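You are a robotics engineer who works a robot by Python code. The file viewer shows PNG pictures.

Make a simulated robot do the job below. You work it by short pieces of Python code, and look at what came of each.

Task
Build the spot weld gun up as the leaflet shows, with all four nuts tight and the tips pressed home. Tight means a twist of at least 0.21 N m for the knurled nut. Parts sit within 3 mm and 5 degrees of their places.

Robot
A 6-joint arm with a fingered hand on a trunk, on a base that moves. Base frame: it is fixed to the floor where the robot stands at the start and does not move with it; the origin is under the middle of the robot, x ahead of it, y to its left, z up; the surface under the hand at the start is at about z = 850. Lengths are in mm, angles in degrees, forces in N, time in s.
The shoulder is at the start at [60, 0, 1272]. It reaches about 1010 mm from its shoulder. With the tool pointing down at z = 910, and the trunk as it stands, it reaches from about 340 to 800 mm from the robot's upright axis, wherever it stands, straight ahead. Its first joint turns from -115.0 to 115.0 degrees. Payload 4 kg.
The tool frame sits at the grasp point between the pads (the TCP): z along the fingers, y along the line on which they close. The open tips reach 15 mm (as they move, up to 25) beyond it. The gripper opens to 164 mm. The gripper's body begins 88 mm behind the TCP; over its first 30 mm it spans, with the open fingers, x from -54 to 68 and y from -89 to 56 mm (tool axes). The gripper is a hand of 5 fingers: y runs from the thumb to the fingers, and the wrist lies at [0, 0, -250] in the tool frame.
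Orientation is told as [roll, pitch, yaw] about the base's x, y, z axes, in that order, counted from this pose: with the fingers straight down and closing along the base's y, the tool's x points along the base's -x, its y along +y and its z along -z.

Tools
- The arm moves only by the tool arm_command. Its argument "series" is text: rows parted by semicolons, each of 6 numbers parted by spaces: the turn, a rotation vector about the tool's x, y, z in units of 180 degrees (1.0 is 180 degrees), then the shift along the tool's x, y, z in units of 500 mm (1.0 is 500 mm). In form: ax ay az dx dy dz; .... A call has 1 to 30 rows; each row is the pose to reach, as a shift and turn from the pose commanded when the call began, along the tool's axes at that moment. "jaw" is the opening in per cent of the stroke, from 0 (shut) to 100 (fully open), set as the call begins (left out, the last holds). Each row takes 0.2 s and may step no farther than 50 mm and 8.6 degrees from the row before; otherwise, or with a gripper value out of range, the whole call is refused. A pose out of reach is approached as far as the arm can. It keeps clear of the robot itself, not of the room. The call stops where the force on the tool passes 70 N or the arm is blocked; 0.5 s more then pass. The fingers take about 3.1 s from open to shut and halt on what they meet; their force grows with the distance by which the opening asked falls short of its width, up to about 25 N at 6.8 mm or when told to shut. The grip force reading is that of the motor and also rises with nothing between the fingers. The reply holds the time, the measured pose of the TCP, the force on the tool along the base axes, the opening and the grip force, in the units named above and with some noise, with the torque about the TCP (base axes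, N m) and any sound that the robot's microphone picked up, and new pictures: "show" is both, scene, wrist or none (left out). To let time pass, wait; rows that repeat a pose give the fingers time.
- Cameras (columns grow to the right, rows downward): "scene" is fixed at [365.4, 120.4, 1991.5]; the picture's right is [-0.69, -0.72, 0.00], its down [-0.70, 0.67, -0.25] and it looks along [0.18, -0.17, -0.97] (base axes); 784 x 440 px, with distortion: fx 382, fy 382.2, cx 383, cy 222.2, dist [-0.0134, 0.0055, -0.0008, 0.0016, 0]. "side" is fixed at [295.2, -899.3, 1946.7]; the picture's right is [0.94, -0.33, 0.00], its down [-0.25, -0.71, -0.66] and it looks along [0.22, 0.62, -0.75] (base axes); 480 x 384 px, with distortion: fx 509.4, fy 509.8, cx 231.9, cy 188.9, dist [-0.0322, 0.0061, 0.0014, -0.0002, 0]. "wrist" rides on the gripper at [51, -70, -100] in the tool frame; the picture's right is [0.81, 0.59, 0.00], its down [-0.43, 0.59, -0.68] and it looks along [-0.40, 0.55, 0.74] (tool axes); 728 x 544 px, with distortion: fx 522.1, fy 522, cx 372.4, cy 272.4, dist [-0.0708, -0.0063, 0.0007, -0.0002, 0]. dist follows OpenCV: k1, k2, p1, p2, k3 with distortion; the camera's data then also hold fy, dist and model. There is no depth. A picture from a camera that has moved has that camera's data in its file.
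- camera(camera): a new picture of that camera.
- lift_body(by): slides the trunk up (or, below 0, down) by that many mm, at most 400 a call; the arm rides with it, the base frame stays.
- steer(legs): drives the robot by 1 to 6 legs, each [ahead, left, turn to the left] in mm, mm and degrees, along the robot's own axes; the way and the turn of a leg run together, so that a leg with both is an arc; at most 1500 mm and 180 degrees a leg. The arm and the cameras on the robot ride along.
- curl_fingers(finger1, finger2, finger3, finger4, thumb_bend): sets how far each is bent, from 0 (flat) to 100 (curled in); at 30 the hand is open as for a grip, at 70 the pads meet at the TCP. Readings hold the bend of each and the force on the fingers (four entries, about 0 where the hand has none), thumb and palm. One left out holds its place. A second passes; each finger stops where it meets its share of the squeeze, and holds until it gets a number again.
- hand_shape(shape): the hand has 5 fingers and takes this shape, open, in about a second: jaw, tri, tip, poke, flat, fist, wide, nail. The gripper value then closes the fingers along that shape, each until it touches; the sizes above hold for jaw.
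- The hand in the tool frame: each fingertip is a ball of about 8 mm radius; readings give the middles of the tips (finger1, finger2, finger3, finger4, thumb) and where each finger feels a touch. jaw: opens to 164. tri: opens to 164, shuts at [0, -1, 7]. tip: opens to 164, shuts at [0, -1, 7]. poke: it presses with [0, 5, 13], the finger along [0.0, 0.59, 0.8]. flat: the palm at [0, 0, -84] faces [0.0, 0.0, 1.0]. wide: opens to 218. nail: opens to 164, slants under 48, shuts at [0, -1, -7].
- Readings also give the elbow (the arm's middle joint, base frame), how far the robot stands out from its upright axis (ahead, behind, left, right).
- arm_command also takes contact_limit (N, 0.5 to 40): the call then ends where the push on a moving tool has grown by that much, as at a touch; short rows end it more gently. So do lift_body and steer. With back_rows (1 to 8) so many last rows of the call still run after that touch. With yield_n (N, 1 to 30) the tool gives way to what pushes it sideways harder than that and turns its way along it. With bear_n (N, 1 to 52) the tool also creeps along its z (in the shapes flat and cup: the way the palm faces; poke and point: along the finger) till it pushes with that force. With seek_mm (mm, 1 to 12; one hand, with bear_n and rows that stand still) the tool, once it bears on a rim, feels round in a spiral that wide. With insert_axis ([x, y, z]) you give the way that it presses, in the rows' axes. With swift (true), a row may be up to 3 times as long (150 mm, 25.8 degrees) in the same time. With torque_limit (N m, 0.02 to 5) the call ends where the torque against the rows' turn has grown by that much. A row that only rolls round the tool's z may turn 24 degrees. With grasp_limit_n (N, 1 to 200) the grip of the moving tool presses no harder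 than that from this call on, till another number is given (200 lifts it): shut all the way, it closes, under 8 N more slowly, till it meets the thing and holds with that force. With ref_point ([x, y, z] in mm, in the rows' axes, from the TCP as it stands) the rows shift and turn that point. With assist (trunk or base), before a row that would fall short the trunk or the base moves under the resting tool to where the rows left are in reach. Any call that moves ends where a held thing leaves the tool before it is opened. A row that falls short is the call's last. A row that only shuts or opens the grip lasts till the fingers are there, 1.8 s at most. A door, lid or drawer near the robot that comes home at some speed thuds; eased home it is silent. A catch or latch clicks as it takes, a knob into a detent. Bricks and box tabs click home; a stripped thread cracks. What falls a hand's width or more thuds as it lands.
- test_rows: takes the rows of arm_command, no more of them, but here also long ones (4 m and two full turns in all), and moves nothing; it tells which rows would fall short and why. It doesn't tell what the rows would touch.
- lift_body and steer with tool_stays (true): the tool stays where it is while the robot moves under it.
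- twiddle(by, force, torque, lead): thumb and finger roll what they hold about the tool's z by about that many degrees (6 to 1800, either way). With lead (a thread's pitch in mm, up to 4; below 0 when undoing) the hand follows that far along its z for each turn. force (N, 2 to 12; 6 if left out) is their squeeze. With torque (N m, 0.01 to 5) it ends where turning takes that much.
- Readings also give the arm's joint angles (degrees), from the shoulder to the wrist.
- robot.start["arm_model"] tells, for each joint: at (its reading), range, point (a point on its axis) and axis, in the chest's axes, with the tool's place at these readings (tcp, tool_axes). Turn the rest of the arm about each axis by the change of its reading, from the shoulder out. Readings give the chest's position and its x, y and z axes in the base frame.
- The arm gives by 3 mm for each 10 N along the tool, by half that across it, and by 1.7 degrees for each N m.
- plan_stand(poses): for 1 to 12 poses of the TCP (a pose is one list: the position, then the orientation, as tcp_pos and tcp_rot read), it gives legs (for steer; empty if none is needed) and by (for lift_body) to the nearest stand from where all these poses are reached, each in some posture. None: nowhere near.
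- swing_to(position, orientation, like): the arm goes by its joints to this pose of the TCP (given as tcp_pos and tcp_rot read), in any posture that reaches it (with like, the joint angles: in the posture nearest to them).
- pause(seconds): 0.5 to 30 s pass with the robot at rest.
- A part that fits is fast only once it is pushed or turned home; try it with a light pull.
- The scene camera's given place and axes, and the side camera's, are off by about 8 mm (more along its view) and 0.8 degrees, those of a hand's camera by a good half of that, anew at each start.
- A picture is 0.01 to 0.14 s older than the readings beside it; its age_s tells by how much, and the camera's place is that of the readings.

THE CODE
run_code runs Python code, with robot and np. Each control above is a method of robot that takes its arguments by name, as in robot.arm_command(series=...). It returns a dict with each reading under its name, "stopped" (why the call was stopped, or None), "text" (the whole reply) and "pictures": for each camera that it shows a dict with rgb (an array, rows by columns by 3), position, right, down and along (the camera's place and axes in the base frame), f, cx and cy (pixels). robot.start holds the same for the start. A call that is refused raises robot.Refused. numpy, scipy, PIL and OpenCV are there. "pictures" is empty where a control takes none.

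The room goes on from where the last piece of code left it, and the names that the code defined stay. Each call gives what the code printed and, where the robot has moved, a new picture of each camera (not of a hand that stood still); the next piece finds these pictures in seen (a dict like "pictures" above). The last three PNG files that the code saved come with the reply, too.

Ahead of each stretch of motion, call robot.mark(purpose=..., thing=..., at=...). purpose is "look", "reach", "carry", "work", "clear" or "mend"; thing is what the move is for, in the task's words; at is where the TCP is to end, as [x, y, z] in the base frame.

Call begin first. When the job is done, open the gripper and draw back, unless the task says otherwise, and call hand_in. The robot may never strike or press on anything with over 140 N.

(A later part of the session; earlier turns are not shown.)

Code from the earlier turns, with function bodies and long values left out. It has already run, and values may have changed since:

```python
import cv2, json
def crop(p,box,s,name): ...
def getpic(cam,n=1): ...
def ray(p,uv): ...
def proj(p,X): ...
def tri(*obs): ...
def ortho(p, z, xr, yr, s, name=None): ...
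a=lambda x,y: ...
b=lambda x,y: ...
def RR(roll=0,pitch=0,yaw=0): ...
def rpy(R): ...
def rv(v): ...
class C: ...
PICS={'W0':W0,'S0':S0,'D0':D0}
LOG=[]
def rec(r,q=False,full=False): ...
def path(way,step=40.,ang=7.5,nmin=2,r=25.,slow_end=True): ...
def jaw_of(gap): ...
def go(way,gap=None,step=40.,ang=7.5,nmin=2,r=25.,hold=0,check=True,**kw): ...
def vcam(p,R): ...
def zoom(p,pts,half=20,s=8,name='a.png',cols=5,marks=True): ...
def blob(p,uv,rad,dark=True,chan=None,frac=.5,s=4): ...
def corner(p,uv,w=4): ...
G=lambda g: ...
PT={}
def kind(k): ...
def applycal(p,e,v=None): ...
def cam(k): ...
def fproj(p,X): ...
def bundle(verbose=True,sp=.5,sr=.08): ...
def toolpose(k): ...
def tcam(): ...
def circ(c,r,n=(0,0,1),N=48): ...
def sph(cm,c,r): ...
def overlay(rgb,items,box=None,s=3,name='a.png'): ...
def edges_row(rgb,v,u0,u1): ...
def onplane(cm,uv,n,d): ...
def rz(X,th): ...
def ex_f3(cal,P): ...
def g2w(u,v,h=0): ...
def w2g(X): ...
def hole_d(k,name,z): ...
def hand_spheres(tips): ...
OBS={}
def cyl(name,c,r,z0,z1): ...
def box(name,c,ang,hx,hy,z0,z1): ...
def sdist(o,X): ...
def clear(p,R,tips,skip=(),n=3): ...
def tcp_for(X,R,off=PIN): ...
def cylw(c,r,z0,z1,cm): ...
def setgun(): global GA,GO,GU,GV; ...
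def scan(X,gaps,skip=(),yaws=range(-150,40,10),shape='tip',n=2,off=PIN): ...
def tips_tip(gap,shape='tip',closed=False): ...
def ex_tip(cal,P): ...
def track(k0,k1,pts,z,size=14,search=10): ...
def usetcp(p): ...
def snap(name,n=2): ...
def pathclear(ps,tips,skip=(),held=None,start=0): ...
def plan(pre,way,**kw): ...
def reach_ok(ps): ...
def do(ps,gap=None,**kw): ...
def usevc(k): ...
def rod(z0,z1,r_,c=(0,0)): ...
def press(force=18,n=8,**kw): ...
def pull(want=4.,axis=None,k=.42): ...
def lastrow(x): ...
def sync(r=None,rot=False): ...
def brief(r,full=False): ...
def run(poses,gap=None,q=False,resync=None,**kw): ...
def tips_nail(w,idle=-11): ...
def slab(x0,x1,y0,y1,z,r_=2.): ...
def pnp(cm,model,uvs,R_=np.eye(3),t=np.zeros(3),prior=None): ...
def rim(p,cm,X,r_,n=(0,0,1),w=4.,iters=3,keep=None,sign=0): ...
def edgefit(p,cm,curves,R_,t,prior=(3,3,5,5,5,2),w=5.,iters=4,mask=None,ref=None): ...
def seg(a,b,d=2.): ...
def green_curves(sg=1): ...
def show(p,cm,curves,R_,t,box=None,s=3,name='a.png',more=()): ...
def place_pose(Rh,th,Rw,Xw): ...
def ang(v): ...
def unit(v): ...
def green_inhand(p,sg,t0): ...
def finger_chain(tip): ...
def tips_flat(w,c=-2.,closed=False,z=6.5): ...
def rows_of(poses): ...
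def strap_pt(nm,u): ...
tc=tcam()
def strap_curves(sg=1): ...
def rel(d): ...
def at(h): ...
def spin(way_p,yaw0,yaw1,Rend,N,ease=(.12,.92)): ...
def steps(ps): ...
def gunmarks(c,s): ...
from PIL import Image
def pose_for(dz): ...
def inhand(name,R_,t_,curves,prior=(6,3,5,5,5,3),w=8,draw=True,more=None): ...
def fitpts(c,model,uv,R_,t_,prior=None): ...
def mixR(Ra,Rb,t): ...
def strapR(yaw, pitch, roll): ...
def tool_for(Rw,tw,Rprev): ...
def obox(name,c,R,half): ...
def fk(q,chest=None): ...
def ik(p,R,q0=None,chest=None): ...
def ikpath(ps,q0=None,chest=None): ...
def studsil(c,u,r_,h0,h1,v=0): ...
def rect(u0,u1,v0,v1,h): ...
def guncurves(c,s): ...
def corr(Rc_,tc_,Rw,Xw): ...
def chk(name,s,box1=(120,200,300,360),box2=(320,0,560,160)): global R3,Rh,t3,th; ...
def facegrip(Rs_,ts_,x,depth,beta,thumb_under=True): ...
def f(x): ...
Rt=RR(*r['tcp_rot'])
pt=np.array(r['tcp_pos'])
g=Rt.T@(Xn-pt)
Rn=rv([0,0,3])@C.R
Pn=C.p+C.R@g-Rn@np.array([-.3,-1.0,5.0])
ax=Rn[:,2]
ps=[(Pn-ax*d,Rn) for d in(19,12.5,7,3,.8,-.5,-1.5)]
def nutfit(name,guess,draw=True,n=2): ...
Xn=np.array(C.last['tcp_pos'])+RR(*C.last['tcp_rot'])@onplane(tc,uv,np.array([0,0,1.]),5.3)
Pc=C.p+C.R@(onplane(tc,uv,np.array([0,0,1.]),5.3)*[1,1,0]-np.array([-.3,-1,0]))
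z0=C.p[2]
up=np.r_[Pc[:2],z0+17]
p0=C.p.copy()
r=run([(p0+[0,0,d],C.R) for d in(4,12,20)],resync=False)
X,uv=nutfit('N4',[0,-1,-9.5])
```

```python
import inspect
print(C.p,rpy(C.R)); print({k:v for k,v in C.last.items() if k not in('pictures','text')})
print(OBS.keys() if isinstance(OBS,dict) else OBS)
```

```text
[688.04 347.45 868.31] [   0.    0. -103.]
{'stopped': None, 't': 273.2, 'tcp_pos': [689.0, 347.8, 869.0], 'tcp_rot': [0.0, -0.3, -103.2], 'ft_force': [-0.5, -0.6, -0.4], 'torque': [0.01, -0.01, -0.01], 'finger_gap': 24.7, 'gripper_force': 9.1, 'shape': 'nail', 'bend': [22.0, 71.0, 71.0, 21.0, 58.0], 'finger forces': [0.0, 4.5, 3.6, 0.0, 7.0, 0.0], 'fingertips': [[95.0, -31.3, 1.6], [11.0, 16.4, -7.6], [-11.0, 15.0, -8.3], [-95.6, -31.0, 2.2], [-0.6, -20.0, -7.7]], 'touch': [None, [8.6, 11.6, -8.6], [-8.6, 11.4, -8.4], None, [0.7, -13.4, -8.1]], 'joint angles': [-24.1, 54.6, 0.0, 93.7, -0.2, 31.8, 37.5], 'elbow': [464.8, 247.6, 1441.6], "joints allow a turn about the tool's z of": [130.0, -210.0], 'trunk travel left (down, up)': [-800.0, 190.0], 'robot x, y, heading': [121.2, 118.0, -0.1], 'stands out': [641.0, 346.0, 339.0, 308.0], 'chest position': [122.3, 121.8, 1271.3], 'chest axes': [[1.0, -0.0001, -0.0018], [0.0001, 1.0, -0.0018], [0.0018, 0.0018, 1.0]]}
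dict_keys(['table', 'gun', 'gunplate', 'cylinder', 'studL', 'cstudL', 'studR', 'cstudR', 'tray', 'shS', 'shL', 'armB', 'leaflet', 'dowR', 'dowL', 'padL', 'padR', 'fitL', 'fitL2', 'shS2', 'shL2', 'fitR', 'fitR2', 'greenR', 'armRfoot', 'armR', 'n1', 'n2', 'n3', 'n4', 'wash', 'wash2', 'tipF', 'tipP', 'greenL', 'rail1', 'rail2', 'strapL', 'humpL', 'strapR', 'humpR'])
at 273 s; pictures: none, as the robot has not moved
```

```python
p=snap('N5',3); overlay(p['rgb'],[],(220,130,500,400),4,'a.png'); Image.fromarray(p['rgb']).save('b.png')
print(tc); print(OBS)
```

```text
{'position': array([ 49.83, -61.72, -96.38]), 'right': array([ 0.81,  0.59, -0.01]), 'down': array([-0.44,  0.59, -0.68]), 'along': array([-0.39,  0.55,  0.74]), 'f': 522.1, 'cx': 372.4, 'cy': 272.4, 'fy': 522.0, 'dist': array([-0.07, -0.01,  0.  , -0.  ,  0.  ]), 'model': 'radial', 'age_s': 0.045, 'rgb': array([[[ 42,  83,  89],
        [ 42,  83,  88],
        [ 42,  83,  89],
        ...,
        [ 64,  65,  63],
        [ 64,  66,  64],
        [ 64,  65,  64]],

       [[ 43,  84,  89],
        [ 42,  83,  89],
        [ 41,  82,  88],
        ...,
        [ 64,  66,  64],
        [ 64,  65,  64],
        [ 64,  66,  64]],

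       [[ 43,  83,  89],
        [ 42,  83,  89],
        [ 42,  83,  88],
        ...,
        [ 63,  65,  63],
        [ 63,  65,  63],
        [ 64,  65,  64]],

       ...,

       [[ 22,  23,  24],
        [ 22,  24,  25],
        [ 22,  23,  25],
        ...,
        [ 64, 118, 121],
        [ 65, 119, 124],
        [ 65, 121, 125]],

       [[ 21,  23,  24],
        [ 22,  23,  25],
        [ 21,  22,  24],
        ...,
        [ 63, 117, 121],
        [ 65, 119, 123],
        [ 65, 119, 124]],

       [[ 22,  23,  23],
        [ 21,  22,  24],
        [ 22,  23,  24],
        ...,
        [ 62, 115, 119],
        [ 63, 117, 121],
        [ 64, 119, 123]]], shape=(544, 728, 3), dtype=uint8), 't': None, 'reading': {'stopped': None, 'text': 'taken', 'taken': ''}, 'r': {'stopped': None, 'text': 't: 0.0\ntcp_pos: [479.4, 1.5, 1030.8]\ntcp_rot: [-0.1, 0.1, 0.0]\nft_force: [-0.1, 0.4, -0.4]\ntorque: [-0.03, -0.04, 0.0]\nfinger_gap: 164.1\ngripper_force: 0.0\nshape: jaw\nbend: [30.0, 30.0, 30.0, 30.0, 30.0]\nfinger forces: [0.0, 0.0, 0.0, 0.1, 0.0, 0.0]\nfingertips: [[84.8, -27.8, 6.3], [53.5, 73.8, 7.7], [-53.1, 74.0, 6.6], [-85.4, -28.0, 7.3], [0.0, -89.6, 7.1]]\njoint angles: [-0.1, 19.8, 0.0, 125.5, 0.0, 34.7, -89.9]\nelbow: [215.8, 0.5, 1590.2]\ntrunk travel left (down, up): [-800.0, 190.0]\nrobot x, y, heading: [-2.7, 0.6, -0.0]\nstands out: [576.0, 308.0, 308.0, 308.0]\nchest position: [1.6, 0.4, 1269.9]\nchest axes: [[1.0, 0.0, -0.0012], [0.0, 1.0, -0.0008], [0.0012, 0.0008, 1.0]]', 't': 0.0, 'tcp_pos': [479.4, 1.5, 1030.8], 'tcp_rot': [-0.1, 0.1, 0.0], 'ft_force': [-0.1, 0.4, -0.4], 'torque': [-0.03, -0.04, 0.0], 'finger_gap': 164.1, 'gripper_force': 0.0, 'shape': 'jaw', 'bend': [30.0, 30.0, 30.0, 30.0, 30.0], 'finger forces': [0.0, 0.0, 0.0, 0.1, 0.0, 0.0], 'fingertips':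 [[84.8, -27.8, 6.3], [53.5, 73.8, 7.7], [-53.1, 74.0, 6.6], [-85.4, -28.0, 7.3], [0.0, -89.6, 7.1]], 'joint angles': [-0.1, 19.8, 0.0, 125.5, 0.0, 34.7, -89.9], 'elbow': [215.8, 0.5, 1590.2], 'trunk travel left (down, up)': [-800.0, 190.0], 'robot x, y, heading': [-2.7, 0.6, -0.0], 'stands out': [576.0, 308.0, 308.0, 308.0], 'chest position': [1.6, 0.4, 1269.9], 'chest axes': [[1.0, 0.0, -0.0012], [0.0, 1.0, -0.0008], [0.0012, 0.0008, 1.0]], 'arm_model': {'at': [-0.09, 19.78, 0.0, 125.48, -0.02, 34.74, -89.88], 'range': [[-112.0, 112.0], [-18.0, 155.0], [0.0, 0.0], [2.0, 147.0], [-164.0, 164.0], [-81.0, 81.0], [-172.0, 172.0]], 'point': [[58.6, -1.0, -99.6], [58.5, -1.1, 0.4], [94.2, -1.1, 100.0], [214.1, -1.1, 319.3], [320.0, -0.8, 235.4], [476.9, -0.4, 9.7], [476.9, -0.3, -60.3]], 'axis': [[0.0012, 0.0008, -1.0], [-0.0017, 1.0, 0.0008], [0.0, 0.0, 0.0], [-0.0017, 1.0, 0.0008], [0.5708, 0.0016, -0.8211], [-0.0019, 1.0, 0.0006], [0.0011, 0.0006, -1.0]], 'slides': [False, False, False, False, False, False, False], 'tcp': [477.1, -0.2, -240.4], 'tool_axes': [[-1.0, 0.0002, -0.0011], [0.0002, 1.0, 0.0006], [0.0011, 0.0006, -1.0]]}}, 'given': {'position': array([ 428.8,  -69.4, 1130.1]), 'right': array([-0.81,  0.59,  0.  ]), 'down': array([0.43, 0.6 , 0.68]), 'along': array([ 0.4 ,  0.55, -0.74])}}
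{'table': ('b', array([720.,  30.]), np.float64(17.241337104157854), 330, 620, 800, 850.2), 'gun': ('b', array([613.51,   3.65]), np.float64(17.241337104157854), 60, 180, 850.2, np.float64(923.69978026747)), 'gunplate': ('b', array([617.39,   4.15]), np.float64(17.391242755664308), 69, 206, 852.0, 859.0), 'cylinder': ('b', array([694.69,  28.36]), np.float64(17.203882023695428), 25, 102, 852, np.float64(915.4842075898828)), 'studL': ('c', array([573.5 , 148.33]), 4, np.float64(923.7456035684584), np.float64(967.7456035684584)), 'cstudL': ('c', array([609.71,  31.83]), 4, np.float64(923.7456035684584), np.float64(949.7456035684584)), 'studR': ('c', array([ 662.53, -138.15]), 4, np.float64(923.7456035684584), np.float64(967.7456035684584)), 'cstudR': ('c', array([626.33, -21.65]), 4, np.float64(923.7456035684584), np.float64(949.7456035684584)), 'tray': ('b', array([ 729.58, -316.8 ]), np.float64(17.273735173032172), 45, 75, 850.2, 871.5), 'shS': ('c', array([ 738.64, -261.37]), 8, 869, np.float64(894.8787294380802)), 'shL': ('c', array([ 753.5 , -309.29]), 8, 869, np.float64(906.7526392900858)), 'armB': ('b', array([ 539.4 , -245.47]), 30, 16, 16, 852.0, np.float64(964.7180070103477)), 'leaflet': ('o', array([ 950.41, -175.87,  985.91]), array([[ 0.07,  0.5 , -0.87],
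       [-1.  ,  0.03, -0.06],
       [-0.  ,  0.87,  0.5 ]]), array([211., 151.,   3.])), 'dowR': ('c', array([ 652.26, -105.09]), 6, np.float64(923.7456035684584), np.float64(949.7456035684584)), 'dowL': ('c', array([583.77, 115.27]), 6, np.float64(923.7456035684584), np.float64(949.7456035684584)), 'padL': ('b', array([609.71,  31.83]), np.float64(17.264645025734392), 16, 16, np.float64(923.7456035684584), np.float64(928.7456035684584)), 'padR': ('b', array([626.33, -21.65]), np.float64(17.264645025734392), 16, 16, np.float64(923.7456035684584), np.float64(928.7456035684584)), 'fitL': ('c', array([547.71,  72.65]), 9, np.float64(923.5845732064786), np.float64(938.5845732064786)), 'fitL2': ('c', array([547.71,  72.65]), 5.5, np.float64(923.5845732064786), np.float64(952.5845732064786)), 'shS2': ('c', array([ 738.64, -261.37]), 5, 869, np.float64(906.8787294380802)), 'shL2': ('c', array([ 753.5 , -309.29]), 5, 869, np.float64(918.7526392900858)), 'fitR': ('c', array([598.11, -90.25]), 9, np.float64(923.5771918652052), np.float64(938.5771918652052)), 'fitR2': ('c', array([598.11, -90.25]), 5.5, np.float64(923.5771918652052), np.float64(952.5771918652052)), 'greenR': ('b', array([ 652.82, -107.36]), np.float64(17.223585944756696), 19, 50, np.float64(923.5925155588311), np.float64(927.5925155588311)), 'armRfoot': ('b', array([925.53, 218.02]), np.float64(109.4913359950922), 49, 16, 850.5, 858.5), 'armR': ('b', array([936.88, 185.97]), np.float64(109.4913359950922), 15, 15, 850.5, 966), 'n1': ('c', array([832.54, 355.86]), 14, 850.5, 862.5), 'n2': ('c', array([747.83, 385.21]), 14, 850.5, 862.5), 'n3': ('c', array([684.05, 350.96]), 14, 850.5, 862.5), 'n4': ('c', array([506.86, 393.44]), 14, 850.5, 862.5), 'wash': ('c', array([872.81, 124.62]), 11, 850.5, 862.5), 'wash2': ('c',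 array([439.17, 468.94]), 11, 850.5, 862.5), 'tipF': ('c', array([470.94, 103.42]), 8.5, 850.5, np.float64(869.9018500675492)), 'tipP': ('c', array([580.95, 364.55]), 8.5, 850.5, np.float64(869.9968375554622)), 'greenL': ('b', array([582.94, 118.06]), np.float64(17.223585944756696), 19, 50, np.float64(923.5925155588311), np.float64(927.5925155588311)), 'rail1': ('b', array([492.39, 355.27]), np.float64(107.45869809386764), 131, 5, 850.5, 862.5), 'rail2': ('b', array([424.83, 334.69]), np.float64(107.547958745849), 131, 5, 850.5, 862.5), 'strapL': ('b', array([591.33,  91.59]), np.float64(17.203882023695428), 15, 77.8, np.float64(927.4842075898828), np.float64(932.0842075898828)), 'humpL': ('b', array([601.53,  58.64]), np.float64(17.203882023695428), 15, 12, np.float64(927.4842075898828), np.float64(942.4842075898828)), 'strapR': ('b', array([644.74, -80.92]), np.float64(17.203882023695428), 15, 77.8, np.float64(927.4842075898828), np.float64(932.0842075898828)), 'humpR': ('b', array([634.54, -47.97]), np.float64(17.203882023695428), 15, 12, np.float64(927.4842075898828), np.float64(942.4842075898828))}
at 273 s; pictures: a.png, b.png
```

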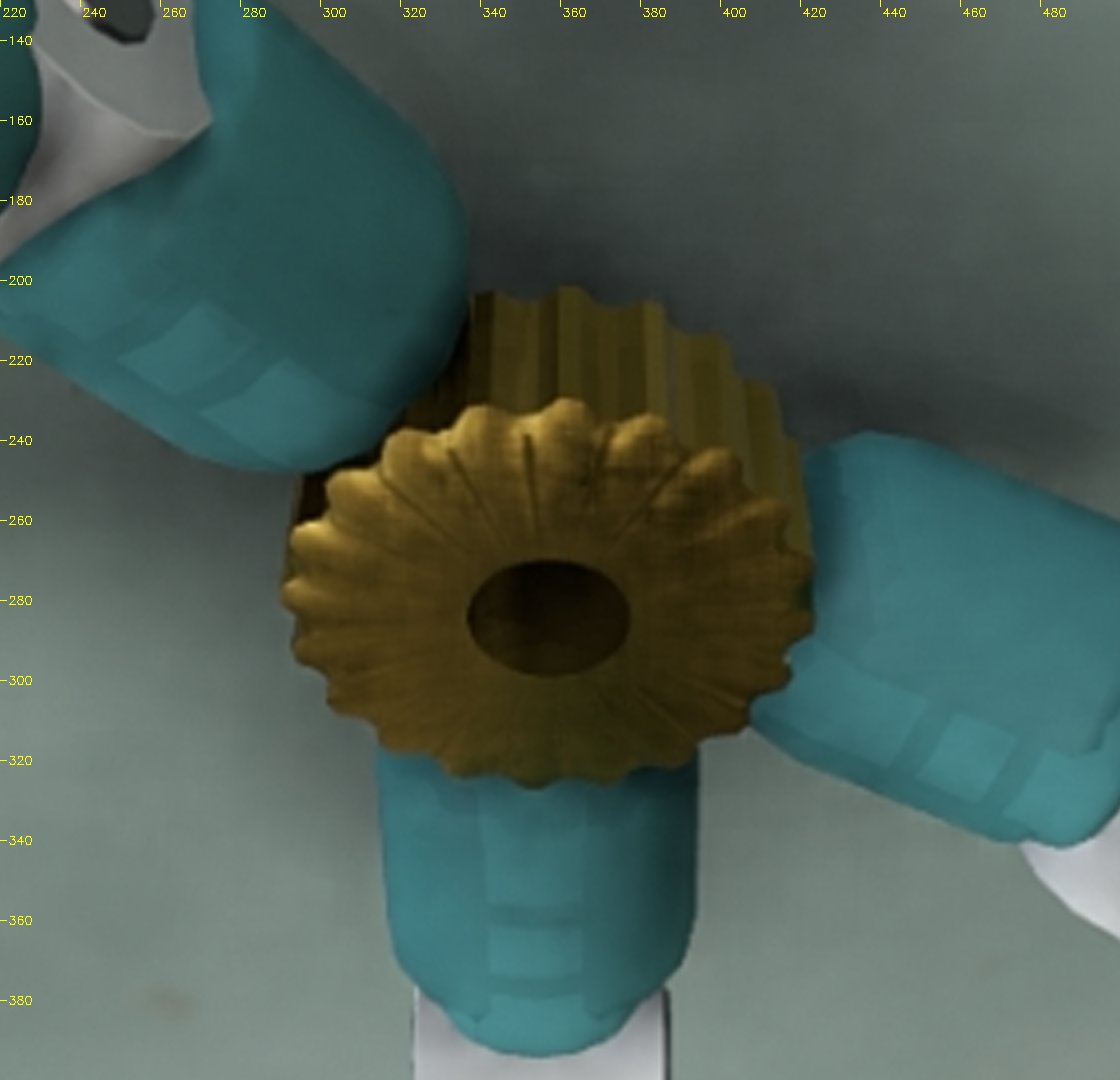

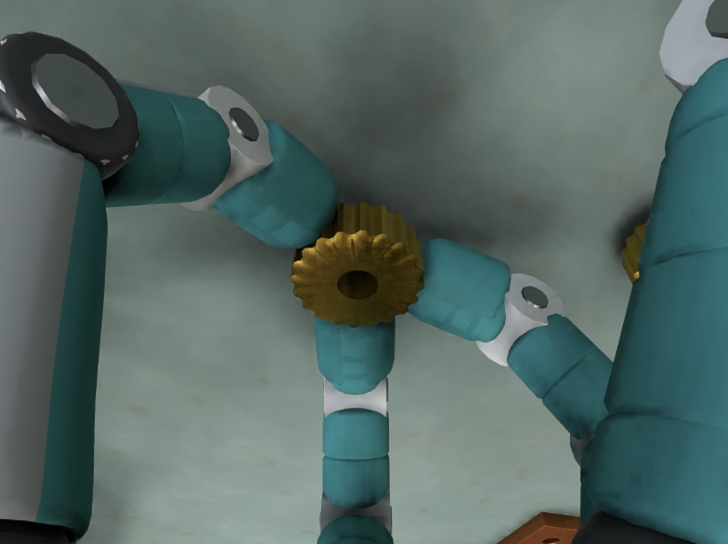

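```python
uv=np.array([357.3,284.3])
for z in(-10,-11,-12,-13,-14,-15,-16):
    X=onplane(tc,uv,np.array([0,0,1.]),z); d=(X-np.array(tc['position']))@np.array(tc['along'])
    print(z,X.round(2),'dia out',round(132*d/522,2),'hole',round(40.5*d/522,2))
X=onplane(tc,uv,np.array([0,0,1.]),-14)
overlay(PICS['N5']['rgb'],[(tc,circ(X,14.6),(255,0,255)),(tc,circ(X,4.5),(255,0,255)),(tc,circ(X+[0,0,10],14.6),(0,255,255)),(tc,circ(X+[0,0,12],14.6),(255,255,0))],(240,150,480,360),5,'a.png')
OBS.pop('n3',None)
for s in(1,-1):
  for yaw in range(-200,60,10):
    R=RR(0,0,yaw); p=g2w(s*28,0,8+1)
    tp=[[88,-29,5],[11,16,-7.6],[-11,16,-7.6],[-88,-29,5],[0,-20,-7.7]]
    print(s,yaw,clear(p,R,tp,skip=('cstudL','cstudR','strapL','strapR','padL','padR') if 0 else (('cstudL',) if s>0 else ('cstudR',)),n=4))
```

```text
-10 [ -1.31   3.48 -10.  ] dia out 30.25 hole 9.28
-11 [ -0.71   2.72 -11.  ] dia out 29.9 hole 9.17
-12 [ -0.12   1.97 -12.  ] dia out 29.55 hole 9.07
-13 [  0.47   1.21 -13.  ] dia out 29.2 hole 8.96
-14 [  1.06   0.46 -14.  ] dia out 28.85 hole 8.85
-15 [  1.65  -0.3  -15.  ] dia out 28.5 hole 8.74
-16 [  2.25  -1.05 -16.  ] dia out 28.15 hole 8.64
1 -200 [(-9.2, 'humpL', 'f5.2'), (-4.7, 'gun', 'f4.2'), (-3.1, 'fitL2', 'f4.1'), (-1.9, 'cstudR', 'f2.1')]
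1 -190 [(-10.5, 'humpL', 'f5.2'), (-4.7, 'gun', 'f4.2'), (-3.2, 'fitL2', 'f4.1'), (-1.8, 'fitL', 'f4.2')]
1 -180 [(-10.8, 'humpL', 'f5.2'), (-0.5, 'strapL', 'f3.2'), (2.8, 'gun', 'f4.2'), (2.8, 'padL', 'f3.2')]
1 -170 [(-10.8, 'humpL', 'f5.2'), (-0.5, 'strapL', 'f3.2'), (2.8, 'padL', 'f3.2'), (3.5, 'cylinder', 'f1.2')]
1 -160 [(-10.8, 'humpL', 'f5.2'), (-0.5, 'strapL', 'f2.2'), (2.8, 'padL', 'f2.2'), (3.5, 'cylinder', 'f1.2')]
1 -150 [(-10.8, 'humpL', 'f5.2'), (-0.5, 'strapL', 'f2.2'), (2.8, 'padL', 'f2.2'), (3.5, 'cylinder', 'f1.2')]
1 -140 [(-10.8, 'humpL', 'f5.2'), (-0.4, 'strapL', 'f5.2'), (1.4, 'cstudR', 'f3.1'), (2.8, 'padL', 'f2.2')]
1 -130 [(-9.5, 'humpL', 'f5.2'), (-3.6, 'gun', 'f1.2'), (-2.0, 'cstudR', 'f3.1'), (-0.4, 'strapL', 'f5.2')]
1 -120 [(-7.4, 'humpL', 'f5.2'), (-4.7, 'gun', 'f1.2'), (-0.4, 'strapL', 'f5.2'), (-0.2, 'cstudR', 'f3.1')]
1 -110 [(-4.7, 'gun', 'f1.2'), (-4.7, 'humpL', 'f5.2'), (-0.3, 'strapL', 'f5.2'), (2.8, 'greenL', 'f1.2')]
1 -100 [(-9.2, 'strapL', 'f1.2'), (-8.6, 'greenL', 'f1.2'), (-4.7, 'gun', 'f1.2'), (-2.7, 'dowL', 'f1.1')]
1 -90 [(-14.4, 'dowL', 'f1.2'), (-9.2, 'strapL', 'f1.2'), (-8.6, 'greenL', 'f1.2'), (-4.7, 'gun', 'f1.2')]
1 -80 [(-8.6, 'greenL', 'f1.2'), (-6.4, 'strapL', 'f1.2'), (-4.7, 'gun', 'f1.2'), (-1.2, 'humpL', 'f2.2')]
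1 -70 [(-4.9, 'humpL', 'f2.2'), (-4.7, 'gun', 'f1.2'), (-1.4, 'humpR', 'f4.2'), (-0.5, 'strapL', 'f2.2')]
1 -60 [(-15.1, 'humpR', 'f4.2'), (-9.2, 'strapR', 'f4.2'), (-7.9, 'humpL', 'f2.2'), (-4.8, 'greenR', 'f4.2')]
1 -50 [(-15.0, 'humpR', 'f4.2'), (-9.8, 'humpL', 'f2.2'), (-9.2, 'strapR', 'f4.2'), (-4.9, 'fitL2', 'f1.1')]
1 -40 [(-10.6, 'humpL', 'f2.2'), (-4.7, 'gun', 'f4.2'), (-2.7, 'humpR', 'f4.2'), (-0.9, 'strapR', 'f4.2')]
1 -30 [(-10.9, 'humpL', 'f2.2'), (-4.7, 'gun', 'f4.2'), (-0.5, 'strapL', 'f2.2'), (2.9, 'padL', 'f5.2')]
1 -20 [(-10.9, 'humpL', 'f2.2'), (-4.7, 'gun', 'f4.2'), (-0.5, 'strapL', 'f2.2'), (2.9, 'padL', 'f5.2')]
1 -10 [(-10.9, 'humpL', 'f2.2'), (-0.5, 'strapL', 'f2.2'), (2.0, 'gun', 'f4.2'), (2.9, 'padL', 'f3.2')]
1 0 [(-10.9, 'humpL', 'f2.2'), (-0.5, 'strapL', 'f2.2'), (2.8, 'padL', 'f3.2'), (3.5, 'cylinder', 'f4.2')]
1 10 [(-10.0, 'humpL', 'f2.2'), (-1.0, 'cstudR', 'f5.1'), (-0.5, 'strapL', 'f2.2'), (2.8, 'padL', 'f3.2')]
1 20 [(-9.8, 'humpL', 'f3.2'), (-2.3, 'cstudR', 'f5.1'), (-0.5, 'strapL', 'f2.2'), (2.8, 'padL', 'f2.2')]
1 30 [(-10.7, 'humpL', 'f3.2'), (-0.5, 'strapL', 'f2.2'), (1.8, 'cstudR', 'f5.1'), (2.8, 'padL', 'f2.2')]
1 40 [(-10.9, 'humpL', 'f3.2'), (-2.2, 'gun', 'f1.2'), (-0.5, 'strapL', 'f3.2'), (2.8, 'padL', 'f2.2')]
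1 50 [(-10.9, 'humpL', 'f3.2'), (-4.7, 'gun', 'f1.2'), (-0.5, 'strapL', 'f3.2'), (3.0, 'padL', 'f5.2')]
-1 -200 [(-10.9, 'humpR', 'f2.2'), (-4.7, 'gun', 'f4.2'), (-0.5, 'strapR', 'f2.2'), (2.9, 'padR', 'f5.2')]
-1 -190 [(-10.9, 'humpR', 'f2.2'), (-4.7, 'gun', 'f4.2'), (-0.5, 'strapR', 'f2.2'), (2.9, 'padR', 'f3.2')]
-1 -180 [(-10.9, 'humpR', 'f2.2'), (-0.5, 'strapR', 'f2.2'), (2.8, 'gun', 'f4.2'), (2.8, 'padR', 'f3.2')]
-1 -170 [(-10.0, 'humpR', 'f2.2'), (-1.3, 'cstudL', 'f5.1'), (-0.5, 'strapR', 'f2.2'), (2.8, 'padR', 'f3.2')]
-1 -160 [(-9.8, 'humpR', 'f3.2'), (-2.7, 'cstudL', 'f5.1'), (-0.5, 'strapR', 'f2.2'), (2.8, 'padR', 'f2.2')]
-1 -150 [(-10.7, 'humpR', 'f3.2'), (-0.5, 'strapR', 'f2.2'), (1.4, 'cstudL', 'f5.1'), (2.8, 'padR', 'f2.2')]
-1 -140 [(-10.9, 'humpR', 'f3.2'), (-0.5, 'strapR', 'f3.2'), (2.8, 'padR', 'f2.2'), (3.5, 'cylinder', 'f1.2')]
-1 -130 [(-10.9, 'humpR', 'f3.2'), (-3.6, 'gun', 'f1.2'), (-0.5, 'strapR', 'f3.2'), (3.0, 'padR', 'f5.2')]
-1 -120 [(-10.9, 'humpR', 'f3.2'), (-4.7, 'gun', 'f1.2'), (-0.5, 'strapR', 'f3.2'), (2.9, 'padR', 'f5.2')]
-1 -110 [(-10.9, 'humpR', 'f3.2'), (-4.7, 'gun', 'f1.2'), (-0.5, 'strapR', 'f3.2'), (2.9, 'padR', 'f5.2')]
-1 -100 [(-10.8, 'humpL', 'f1.2'), (-9.8, 'humpR', 'f3.2'), (-9.2, 'strapL', 'f1.2'), (-4.7, 'gun', 'f1.2')]
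-1 -90 [(-14.7, 'humpL', 'f1.2'), (-9.3, 'humpR', 'f3.2'), (-9.2, 'strapL', 'f1.2'), (-5.1, 'greenL', 'f1.2')]
-1 -80 [(-7.6, 'humpL', 'f1.2'), (-6.4, 'strapL', 'f1.2'), (-6.3, 'humpR', 'f3.2'), (-4.7, 'gun', 'f1.2')]
-1 -70 [(-4.7, 'gun', 'f1.2'), (-2.9, 'greenR', 'f4.2'), (-2.8, 'humpR', 'f3.2'), (-0.5, 'strapR', 'f2.2')]
-1 -60 [(-9.2, 'strapR', 'f4.2'), (-8.6, 'greenR', 'f4.2'), (-8.2, 'dowR', 'f4.1'), (-4.7, 'gun', 'f1.2')]
-1 -50 [(-9.6, 'dowR', 'f4.1'), (-9.2, 'strapR', 'f4.2'), (-8.6, 'greenR', 'f4.2'), (-4.7, 'gun', 'f1.2')]
-1 -40 [(-4.7, 'gun', 'f4.2'), (-4.1, 'greenR', 'f4.2'), (-3.2, 'humpR', 'f5.2'), (-0.9, 'strapR', 'f4.2')]
-1 -30 [(-6.3, 'humpR', 'f5.2'), (-4.7, 'gun', 'f4.2'), (-0.4, 'strapR', 'f5.2'), (1.7, 'cstudL', 'f2.1')]
-1 -20 [(-9.2, 'humpR', 'f5.2'), (-4.7, 'gun', 'f4.2'), (-2.3, 'cstudL', 'f2.1'), (-0.4, 'strapR', 'f5.2')]
-1 -10 [(-10.5, 'humpR', 'f5.2'), (-1.0, 'cstudL', 'f2.1'), (-0.4, 'strapR', 'f5.2'), (2.0, 'gun', 'f4.2')]
-1 0 [(-10.8, 'humpR', 'f5.2'), (-0.5, 'strapR', 'f3.2'), (2.8, 'padR', 'f3.2'), (3.5, 'cylinder', 'f4.2')]
-1 10 [(-10.8, 'humpR', 'f5.2'), (-0.5, 'strapR', 'f3.2'), (2.8, 'padR', 'f3.2'), (3.5, 'cylinder', 'f4.2')]
-1 20 [(-10.8, 'humpR', 'f5.2'), (-0.5, 'strapR', 'f2.2'), (2.8, 'padR', 'f2.2'), (3.5, 'cylinder', 'f4.2')]
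-1 30 [(-10.8, 'humpR', 'f5.2'), (-0.5, 'strapR', 'f2.2'), (2.8, 'padR', 'f2.2'), (3.5, 'cylinder', 'f4.2')]
-1 40 [(-10.8, 'humpR', 'f5.2'), (-2.1, 'gun', 'f1.2'), (-0.4, 'strapR', 'f5.2'), (0.8, 'fitR2', 'f1.1')]
-1 50 [(-9.5, 'humpR', 'f5.2'), (-5.3, 'fitR2', 'f1.1'), (-4.7, 'gun', 'f1.2'), (-3.6, 'fitR', 'f1.2')]
at 273 s; pictures: a.png
```

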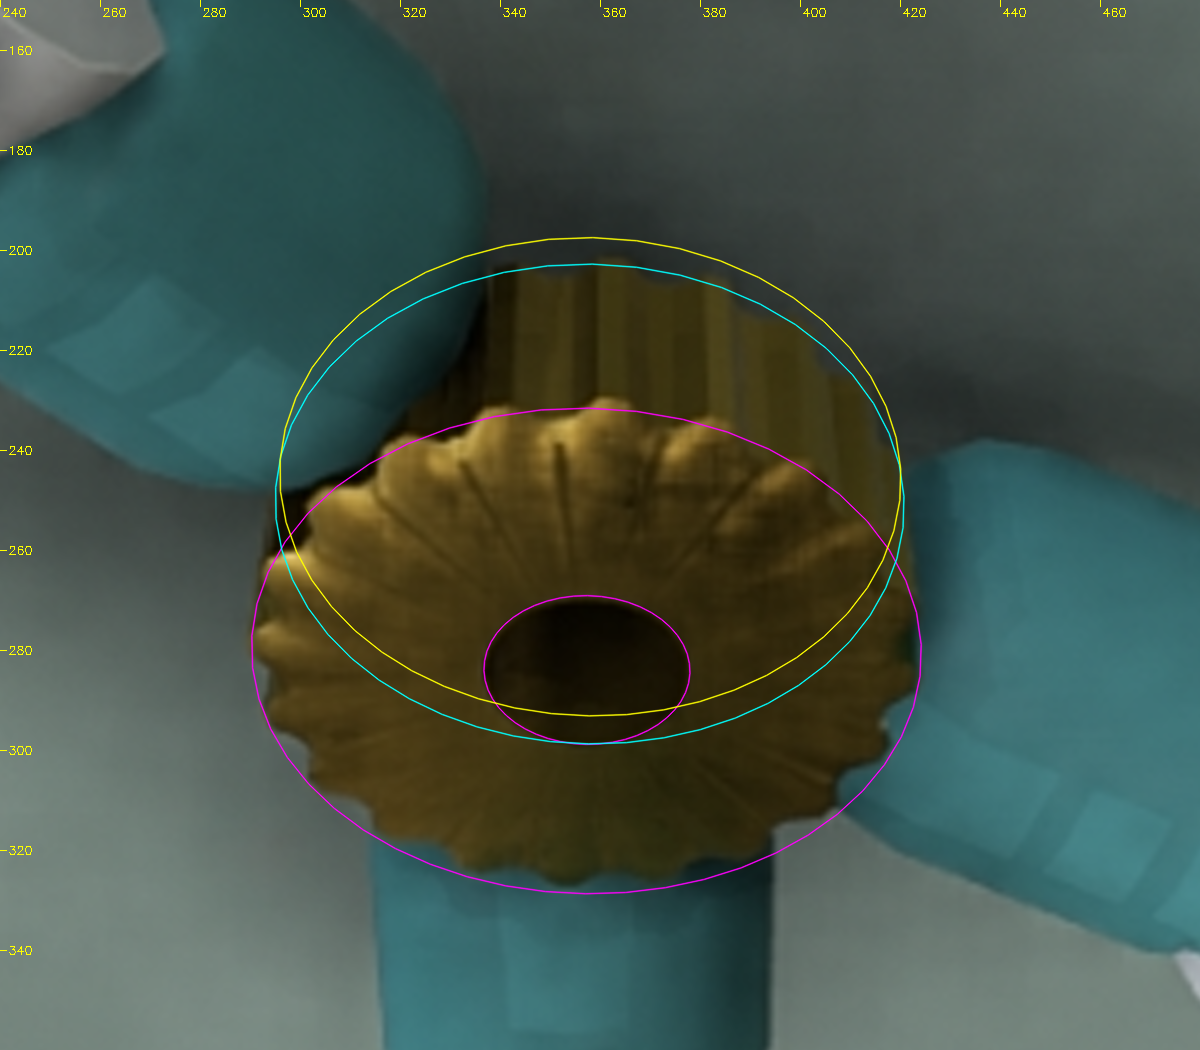

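```python
NUT=np.array([1.0,0.4,-14.])
TPN=[[88,-29,5],[11,16,-7.6],[-11,16,-7.6],[-88,-29,5],[0,-20,-7.7]]
for yaw in(-104,-106,-108,-110,-78,-76,-74,-72):
    R=RR(0,0,yaw); print(yaw,clear(g2w(28,0,17),R,TPN,skip=('cstudL',),n=3),clear(g2w(28,0,8),R,tips_nail(28),skip=('cstudL',),n=4))
R=RR(0,0,-106); pe=g2w(28,0,22+7)-R@(NUT+[0,0,10])
ps=path([(C.p+[0,0,70],C.R),(np.r_[(C.p[:2]*.6+pe[:2]*.4),1005],R),(np.r_[pe[:2],1005],R),(pe,R)],step=28,r=45)
print(len(ps),steps(ps),pathclear(ps,TPN,start=1)); print(ikpath(ps)[-1].round(1),pe)
```

```text
-104 [(-1.8, 'strapL', 'f1.2'), (-0.4, 'greenL', 'f1.2'), (-0.3, 'humpL', 'f5.2')] [(-2.4, 'humpL', 'f5.2'), (-1.0, 'strapL', 'f3.2'), (1.7, 'padL', 'f3.2'), (4.0, 'strapR', 'f3.2')]
-106 [(-0.8, 'humpL', 'f5.2'), (0.9, 'greenL', 'f1.2'), (1.1, 'strapL', 'f1.2')] [(-3.2, 'humpL', 'f5.2'), (-0.9, 'strapL', 'f3.2'), (1.7, 'padL', 'f5.2'), (3.8, 'strapR', 'f3.2')]
-108 [(-1.3, 'humpL', 'f5.2'), (2.9, 'greenL', 'f1.2'), (3.3, 'gun', 'f1.2')] [(-3.9, 'humpL', 'f5.2'), (-1.1, 'strapL', 'f5.2'), (1.6, 'padL', 'f5.2'), (3.6, 'strapR', 'f3.2')]
-110 [(-1.6, 'humpL', 'f5.2'), (3.3, 'gun', 'f1.2'), (5.3, 'greenL', 'f1.2')] [(-4.7, 'humpL', 'f5.2'), (-1.3, 'strapL', 'f5.2'), (1.5, 'padL', 'f5.2'), (3.5, 'strapR', 'f3.2')]
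-78 [(-1.7, 'strapL', 'f1.2'), (-0.4, 'greenL', 'f1.2'), (0.1, 'humpL', 'f2.2')] [(-9.8, 'fitR2', 'f4.2'), (-4.6, 'fitR', 'f4.2'), (-2.6, 'humpL', 'f2.2'), (-2.0, 'strapL', 'f3.2')]
-76 [(-0.3, 'humpL', 'f2.2'), (0.8, 'greenL', 'f1.2'), (1.2, 'strapL', 'f1.2')] [(-8.9, 'fitR2', 'f4.2'), (-4.6, 'fitR', 'f4.2'), (-3.3, 'humpL', 'f2.2'), (-2.0, 'strapL', 'f3.2')]
-74 [(-0.8, 'humpL', 'f2.2'), (2.7, 'greenL', 'f1.2'), (3.3, 'gun', 'f1.2')] [(-5.7, 'fitR2', 'f4.2'), (-4.6, 'fitR', 'f4.2'), (-4.1, 'humpL', 'f2.2'), (-1.9, 'strapL', 'f3.2')]
-72 [(-1.2, 'humpL', 'f2.2'), (2.9, 'humpR', 'f4.2'), (3.3, 'gun', 'f1.2')] [(-4.8, 'humpL', 'f2.2'), (-3.5, 'fitR', 'f4.2'), (-1.8, 'fitR2', 'f4.2'), (-1.8, 'strapL', 'f2.2')]
18 (np.float64(27.1), np.float64(0.6)) [(5.5, 'strapL', 'f1.2', 17), (6.5, 'humpL', 'f5.2', 17), (8.1, 'dowL', 'f1.2', 17), (12.1, 'cstudL', 'f2.2', 16)]
[ 11.8  33.2   0.  120.8   0.1  25.9   4.1   0. ] [609.09  31.23 948.48]
at 273 s; pictures: none, as the robot has not moved
```

```python
robot.mark(purpose='carry',thing='knurled nut (left centre stud)',at=[float(x) for x in g2w(28,0,18)])
r=do(ps)
def nutview(name,s_u,top,z=None):
    p=snap(name,2); c=cam(name); r=C.last; Rt=RR(*r['tcp_rot']); pt=np.array(r['tcp_pos'])
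    X,uv=nutfit(name,NUT,draw=False); W=pt+Rt@X; print('nut top in gun',np.round(w2g(W),2))
    s=np.sign(s_u)
    it=gunmarks(c,s)+gunmarks(c,-s)+[(c,q,(0,255,0)) for q in studsil(c,s_u,4,8,top)]+[(c,circ(W,14),(255,0,255)),(c,circ(W,4.4),(255,0,255)),(c,circ(W-[0,0,10],14),(255,0,255)),(c,circ(g2w(s_u,0,8.5),4),(0,255,0))]
    overlay(p['rgb'],it,None,1.6,'a.png'); overlay(p['rgb'],it,(260,100,460,340),5,'b.png')
    return W
W=nutview('N6',28,22)
```

```text
t=274.9 pos [674.2, 302.4, 960.9] rot [0.1, -0.1, -104.1] F [0.2, -0.6, 0.1] T [-0.02, 0.03, 0.03] gap 11.6 gf 0.0 ff [0.1, 0.0, 0.1, 0.1, 0.0, 0.1]
   STOPPED: stopped in row 7: the held thing left the tool; the commanded pose is now the measured one
    miss [ 65.1 271.2  12.4] [-0.1 -0.1  1.9]
hole [349.6 265.9] [28.  46.3] dia 9.8 tool [  3.01  -4.81 -14.  ]
nut top in gun [272.26 138.96  51.4 ]
at 275 s; pictures: scene, wrist, side, a.png, b.png
```

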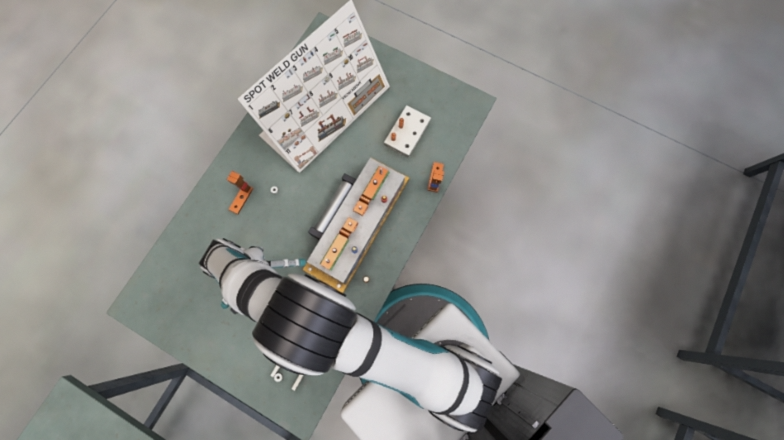

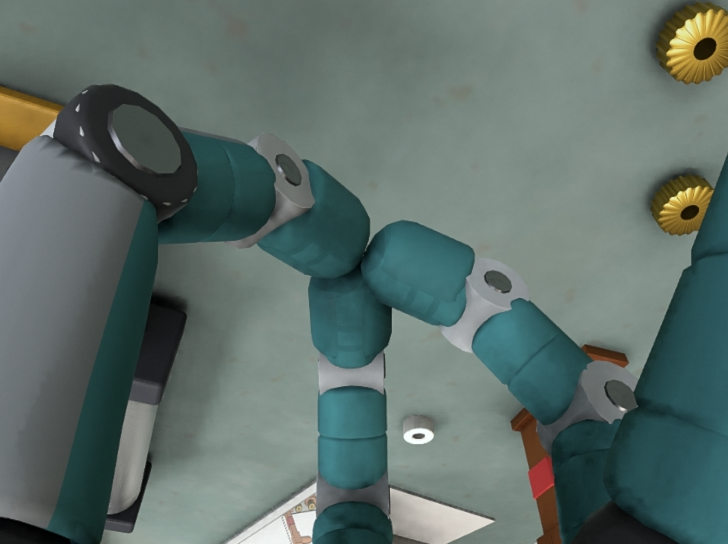

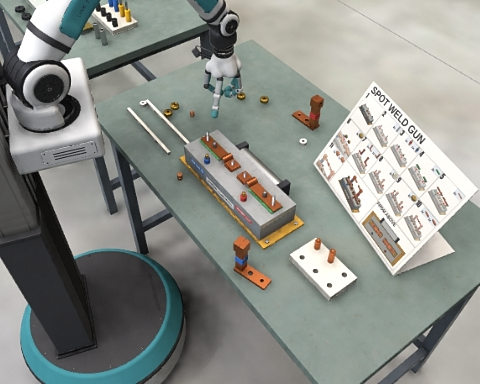

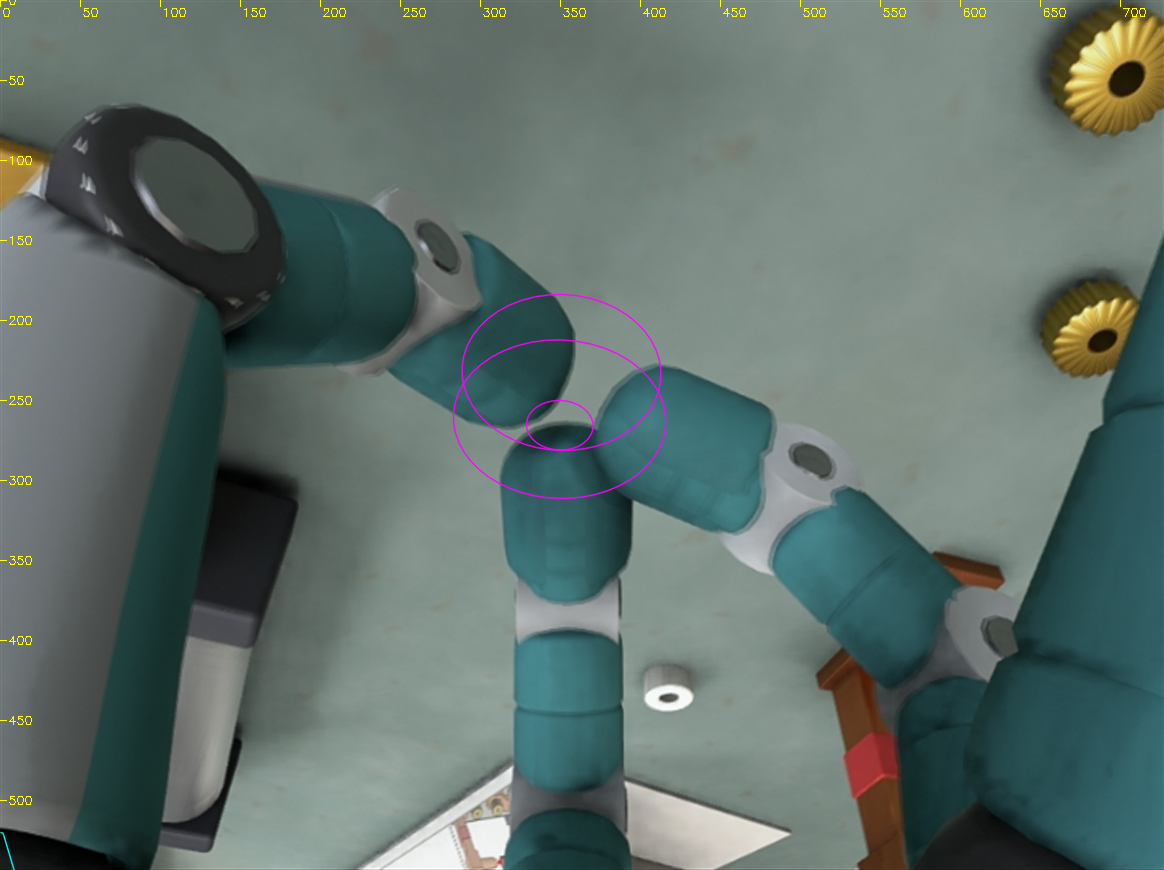

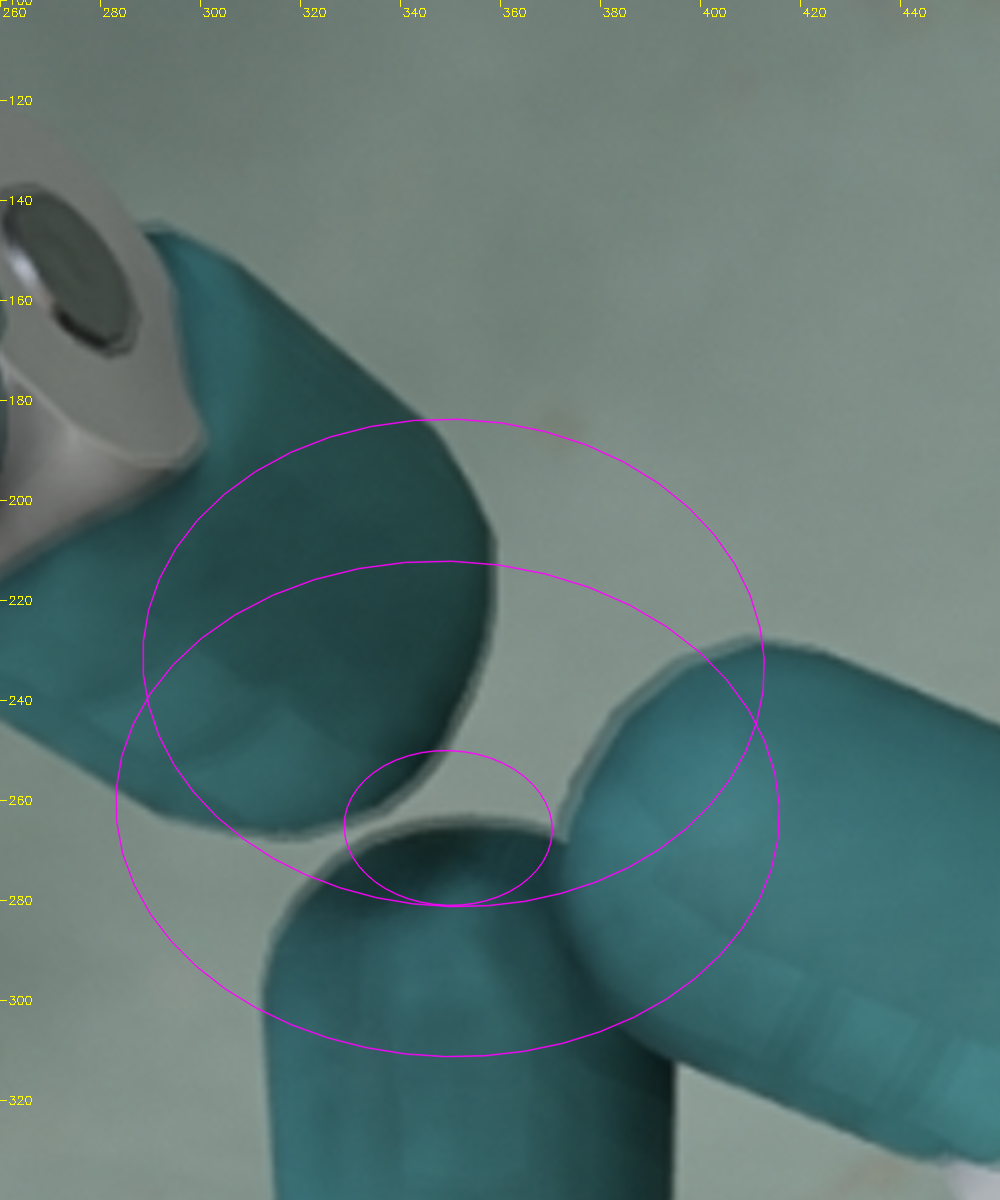

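```python
sync(rot=True)
print(C.last['text'][:900])
pS=getpic('side',4); pC=getpic('scene',4)
crop(pS,(120,60,290,190),6,'a.png'); crop(pC,(180,220,380,420),5,'b.png')
Image.fromarray(getpic('wrist',1)['rgb']).save('c.png')
for l in LOG[-8:]: print({k:l.get(k) for k in('t','tcp_pos','finger_gap','gripper_force','bend','finger forces','fingertips','touch','stopped')})
```

```text
t: 274.9
tcp_pos: [674.2, 302.4, 960.9]
tcp_rot: [0.1, -0.1, -104.1]
ft_force: [0.2, -0.6, 0.1]
torque: [-0.02, 0.03, 0.03]
finger_gap: 11.6
gripper_force: 0.0
shape: nail
bend: [5.0, 73.0, 73.0, 2.0, 62.0]
finger forces: [0.1, 0.0, 0.1, 0.1, 0.0, 0.1]
fingertips: [[110.9, -36.5, -9.3], [8.5, 10.9, -7.9], [-8.6, 11.6, -8.5], [-111.1, -36.0, -10.1], [-0.3, -13.2, -7.6]]
joint angles: [-20.2, 39.8, 0.0, 104.4, -0.1, 35.7, 34.3]
elbow: [421.8, 208.5, 1517.1]
joints allow a turn about the tool's z of: [130.0, -200.0]
trunk travel left (down, up): [-800.0, 190.0]
robot x, y, heading: [121.3, 118.2, -0.1]
stands out: [622.0, 346.0, 311.0, 308.0]
chest position: [122.2, 121.3, 1271.6]
chest axes: [[1.0, -0.0002, -0.0022], [0.0002, 1.0, -0.0025], [0.0022, 0.0025, 1.0]]
stopped in row 7: the held thing left the tool; the commanded pose is now the measured one
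{'t': 264.4, 'tcp_pos': [686.4, 346.1, 881.7], 'finger_gap': 39.6, 'gripper_force': 0.0, 'bend': [0.0, 60.0, 60.0, 12.0, 60.0], 'finger forces': [0.1, 0.0, 0.0, 0.0, 0.1, 0.0], 'fingertips': [[113.1, -37.2, -11.1], [17.5, 22.8, 7.4], [-16.3, 22.7, 7.1], [-104.8, -34.6, -3.6], [-0.1, -27.3, 6.3]], 'touch': None, 'stopped': None}
{'t': 265.3, 'tcp_pos': [686.4, 346.1, 881.8], 'finger_gap': 154.8, 'gripper_force': 0.2, 'bend': [0.0, 31.0, 31.0, 0.0, 32.0], 'finger forces': [0.0, 0.1, 0.1, 0.0, 0.1, 0.0], 'fingertips': [[113.1, -37.2, -11.1], [52.1, 71.2, 7.1], [-51.5, 71.3, 7.5], [-110.6, -36.1, -8.6], [-0.1, -88.7, 7.3]], 'touch': None, 'stopped': None}
{'t': 268.5, 'tcp_pos': [686.4, 346.1, 881.8], 'finger_gap': 36.5, 'gripper_force': 0.0, 'bend': [4.0, 66.0, 67.0, 0.0, 55.0], 'finger forces': [0.0, 0.0, 0.0, 0.0, 0.0, 0.0], 'fingertips': [[110.7, -34.6, -7.5], [15.3, 21.5, -6.7], [-14.4, 20.9, -8.3], [-111.5, -37.7, -9.8], [0.1, -26.3, -7.3]], 'touch': None, 'stopped': None}
{'t': 270.0, 'tcp_pos': [685.6, 345.9, 858.2], 'finger_gap': 36.3, 'gripper_force': 0.1, 'bend': [0.0, 66.0, 67.0, 0.0, 55.0], 'finger forces': [0.0, 0.0, 0.0, 0.0, 0.1, 0.0], 'fingertips': [[111.4, -35.2, -9.2], [15.3, 21.5, -6.7], [-14.4, 20.9, -8.3], [-111.1, -34.7, -8.8], [0.1, -26.3, -7.3]], 'touch': None, 'stopped': None}
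{'t': 271.2, 'tcp_pos': [688.1, 347.3, 850.5], 'finger_gap': 36.5, 'gripper_force': 0.1, 'bend': [0.0, 66.0, 67.0, 0.0, 55.0], 'finger forces': [0.0, 1.4, 0.0, 0.0, 1.3, 0.0], 'fingertips': [[111.4, -35.2, -9.2], [15.3, 21.5, -6.7], [-14.4, 20.9, -8.3], [-111.1, -34.7, -8.8], [0.1, -26.3, -7.3]], 'touch': [None, [14.7, 19.3, -0.5], None, None, [1.1, -26.0, 1.0]], 'stopped': None}
{'t': 272.1, 'tcp_pos': [688.5, 347.3, 850.5], 'finger_gap': 24.6, 'gripper_force': 7.8, 'bend': [0.0, 70.0, 71.0, 0.0, 58.0], 'finger forces': [0.0, 1.8, 2.0, 0.0, 1.9, 0.1], 'fingertips': [[111.4, -35.2, -9.2], [12.5, 16.0, -7.0], [-10.5, 14.6, -6.8], [-111.1, -34.7, -8.8], [0.4, -21.3, -6.6]], 'touch': [None, [10.9, 14.3, -3.0], [-8.6, 11.9, -5.2], None, [1.0, -17.3, -5.1]], 'stopped': None}
{'t': 273.2, 'tcp_pos': [689.0, 347.8, 869.0], 'finger_gap': 24.7, 'gripper_force': 9.1, 'bend': [22.0, 71.0, 71.0, 21.0, 58.0], 'finger forces': [0.0, 4.5, 3.6, 0.0, 7.0, 0.0], 'fingertips': [[95.0, -31.3, 1.6], [11.0, 16.4, -7.6], [-11.0, 15.0, -8.3], [-95.6, -31.0, 2.2], [-0.6, -20.0, -7.7]], 'touch': [None, [8.6, 11.6, -8.6], [-8.6, 11.4, -8.4], None, [0.7, -13.4, -8.1]], 'stopped': None}
{'t': 274.9, 'tcp_pos': [674.2, 302.4, 960.9], 'finger_gap': 11.6, 'gripper_force': 0.0, 'bend': [5.0, 73.0, 73.0, 2.0, 62.0], 'finger forces': [0.1, 0.0, 0.1, 0.1, 0.0, 0.1], 'fingertips': [[110.9, -36.5, -9.3], [8.5, 10.9, -7.9], [-8.6, 11.6, -8.5], [-111.1, -36.0, -10.1], [-0.3, -13.2, -7.6]], 'touch': None, 'stopped': 'stopped in row 7: the held thing left the tool; the commanded pose is now the measured one'}
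at 275 s; pictures: a.png, b.png, c.png
```

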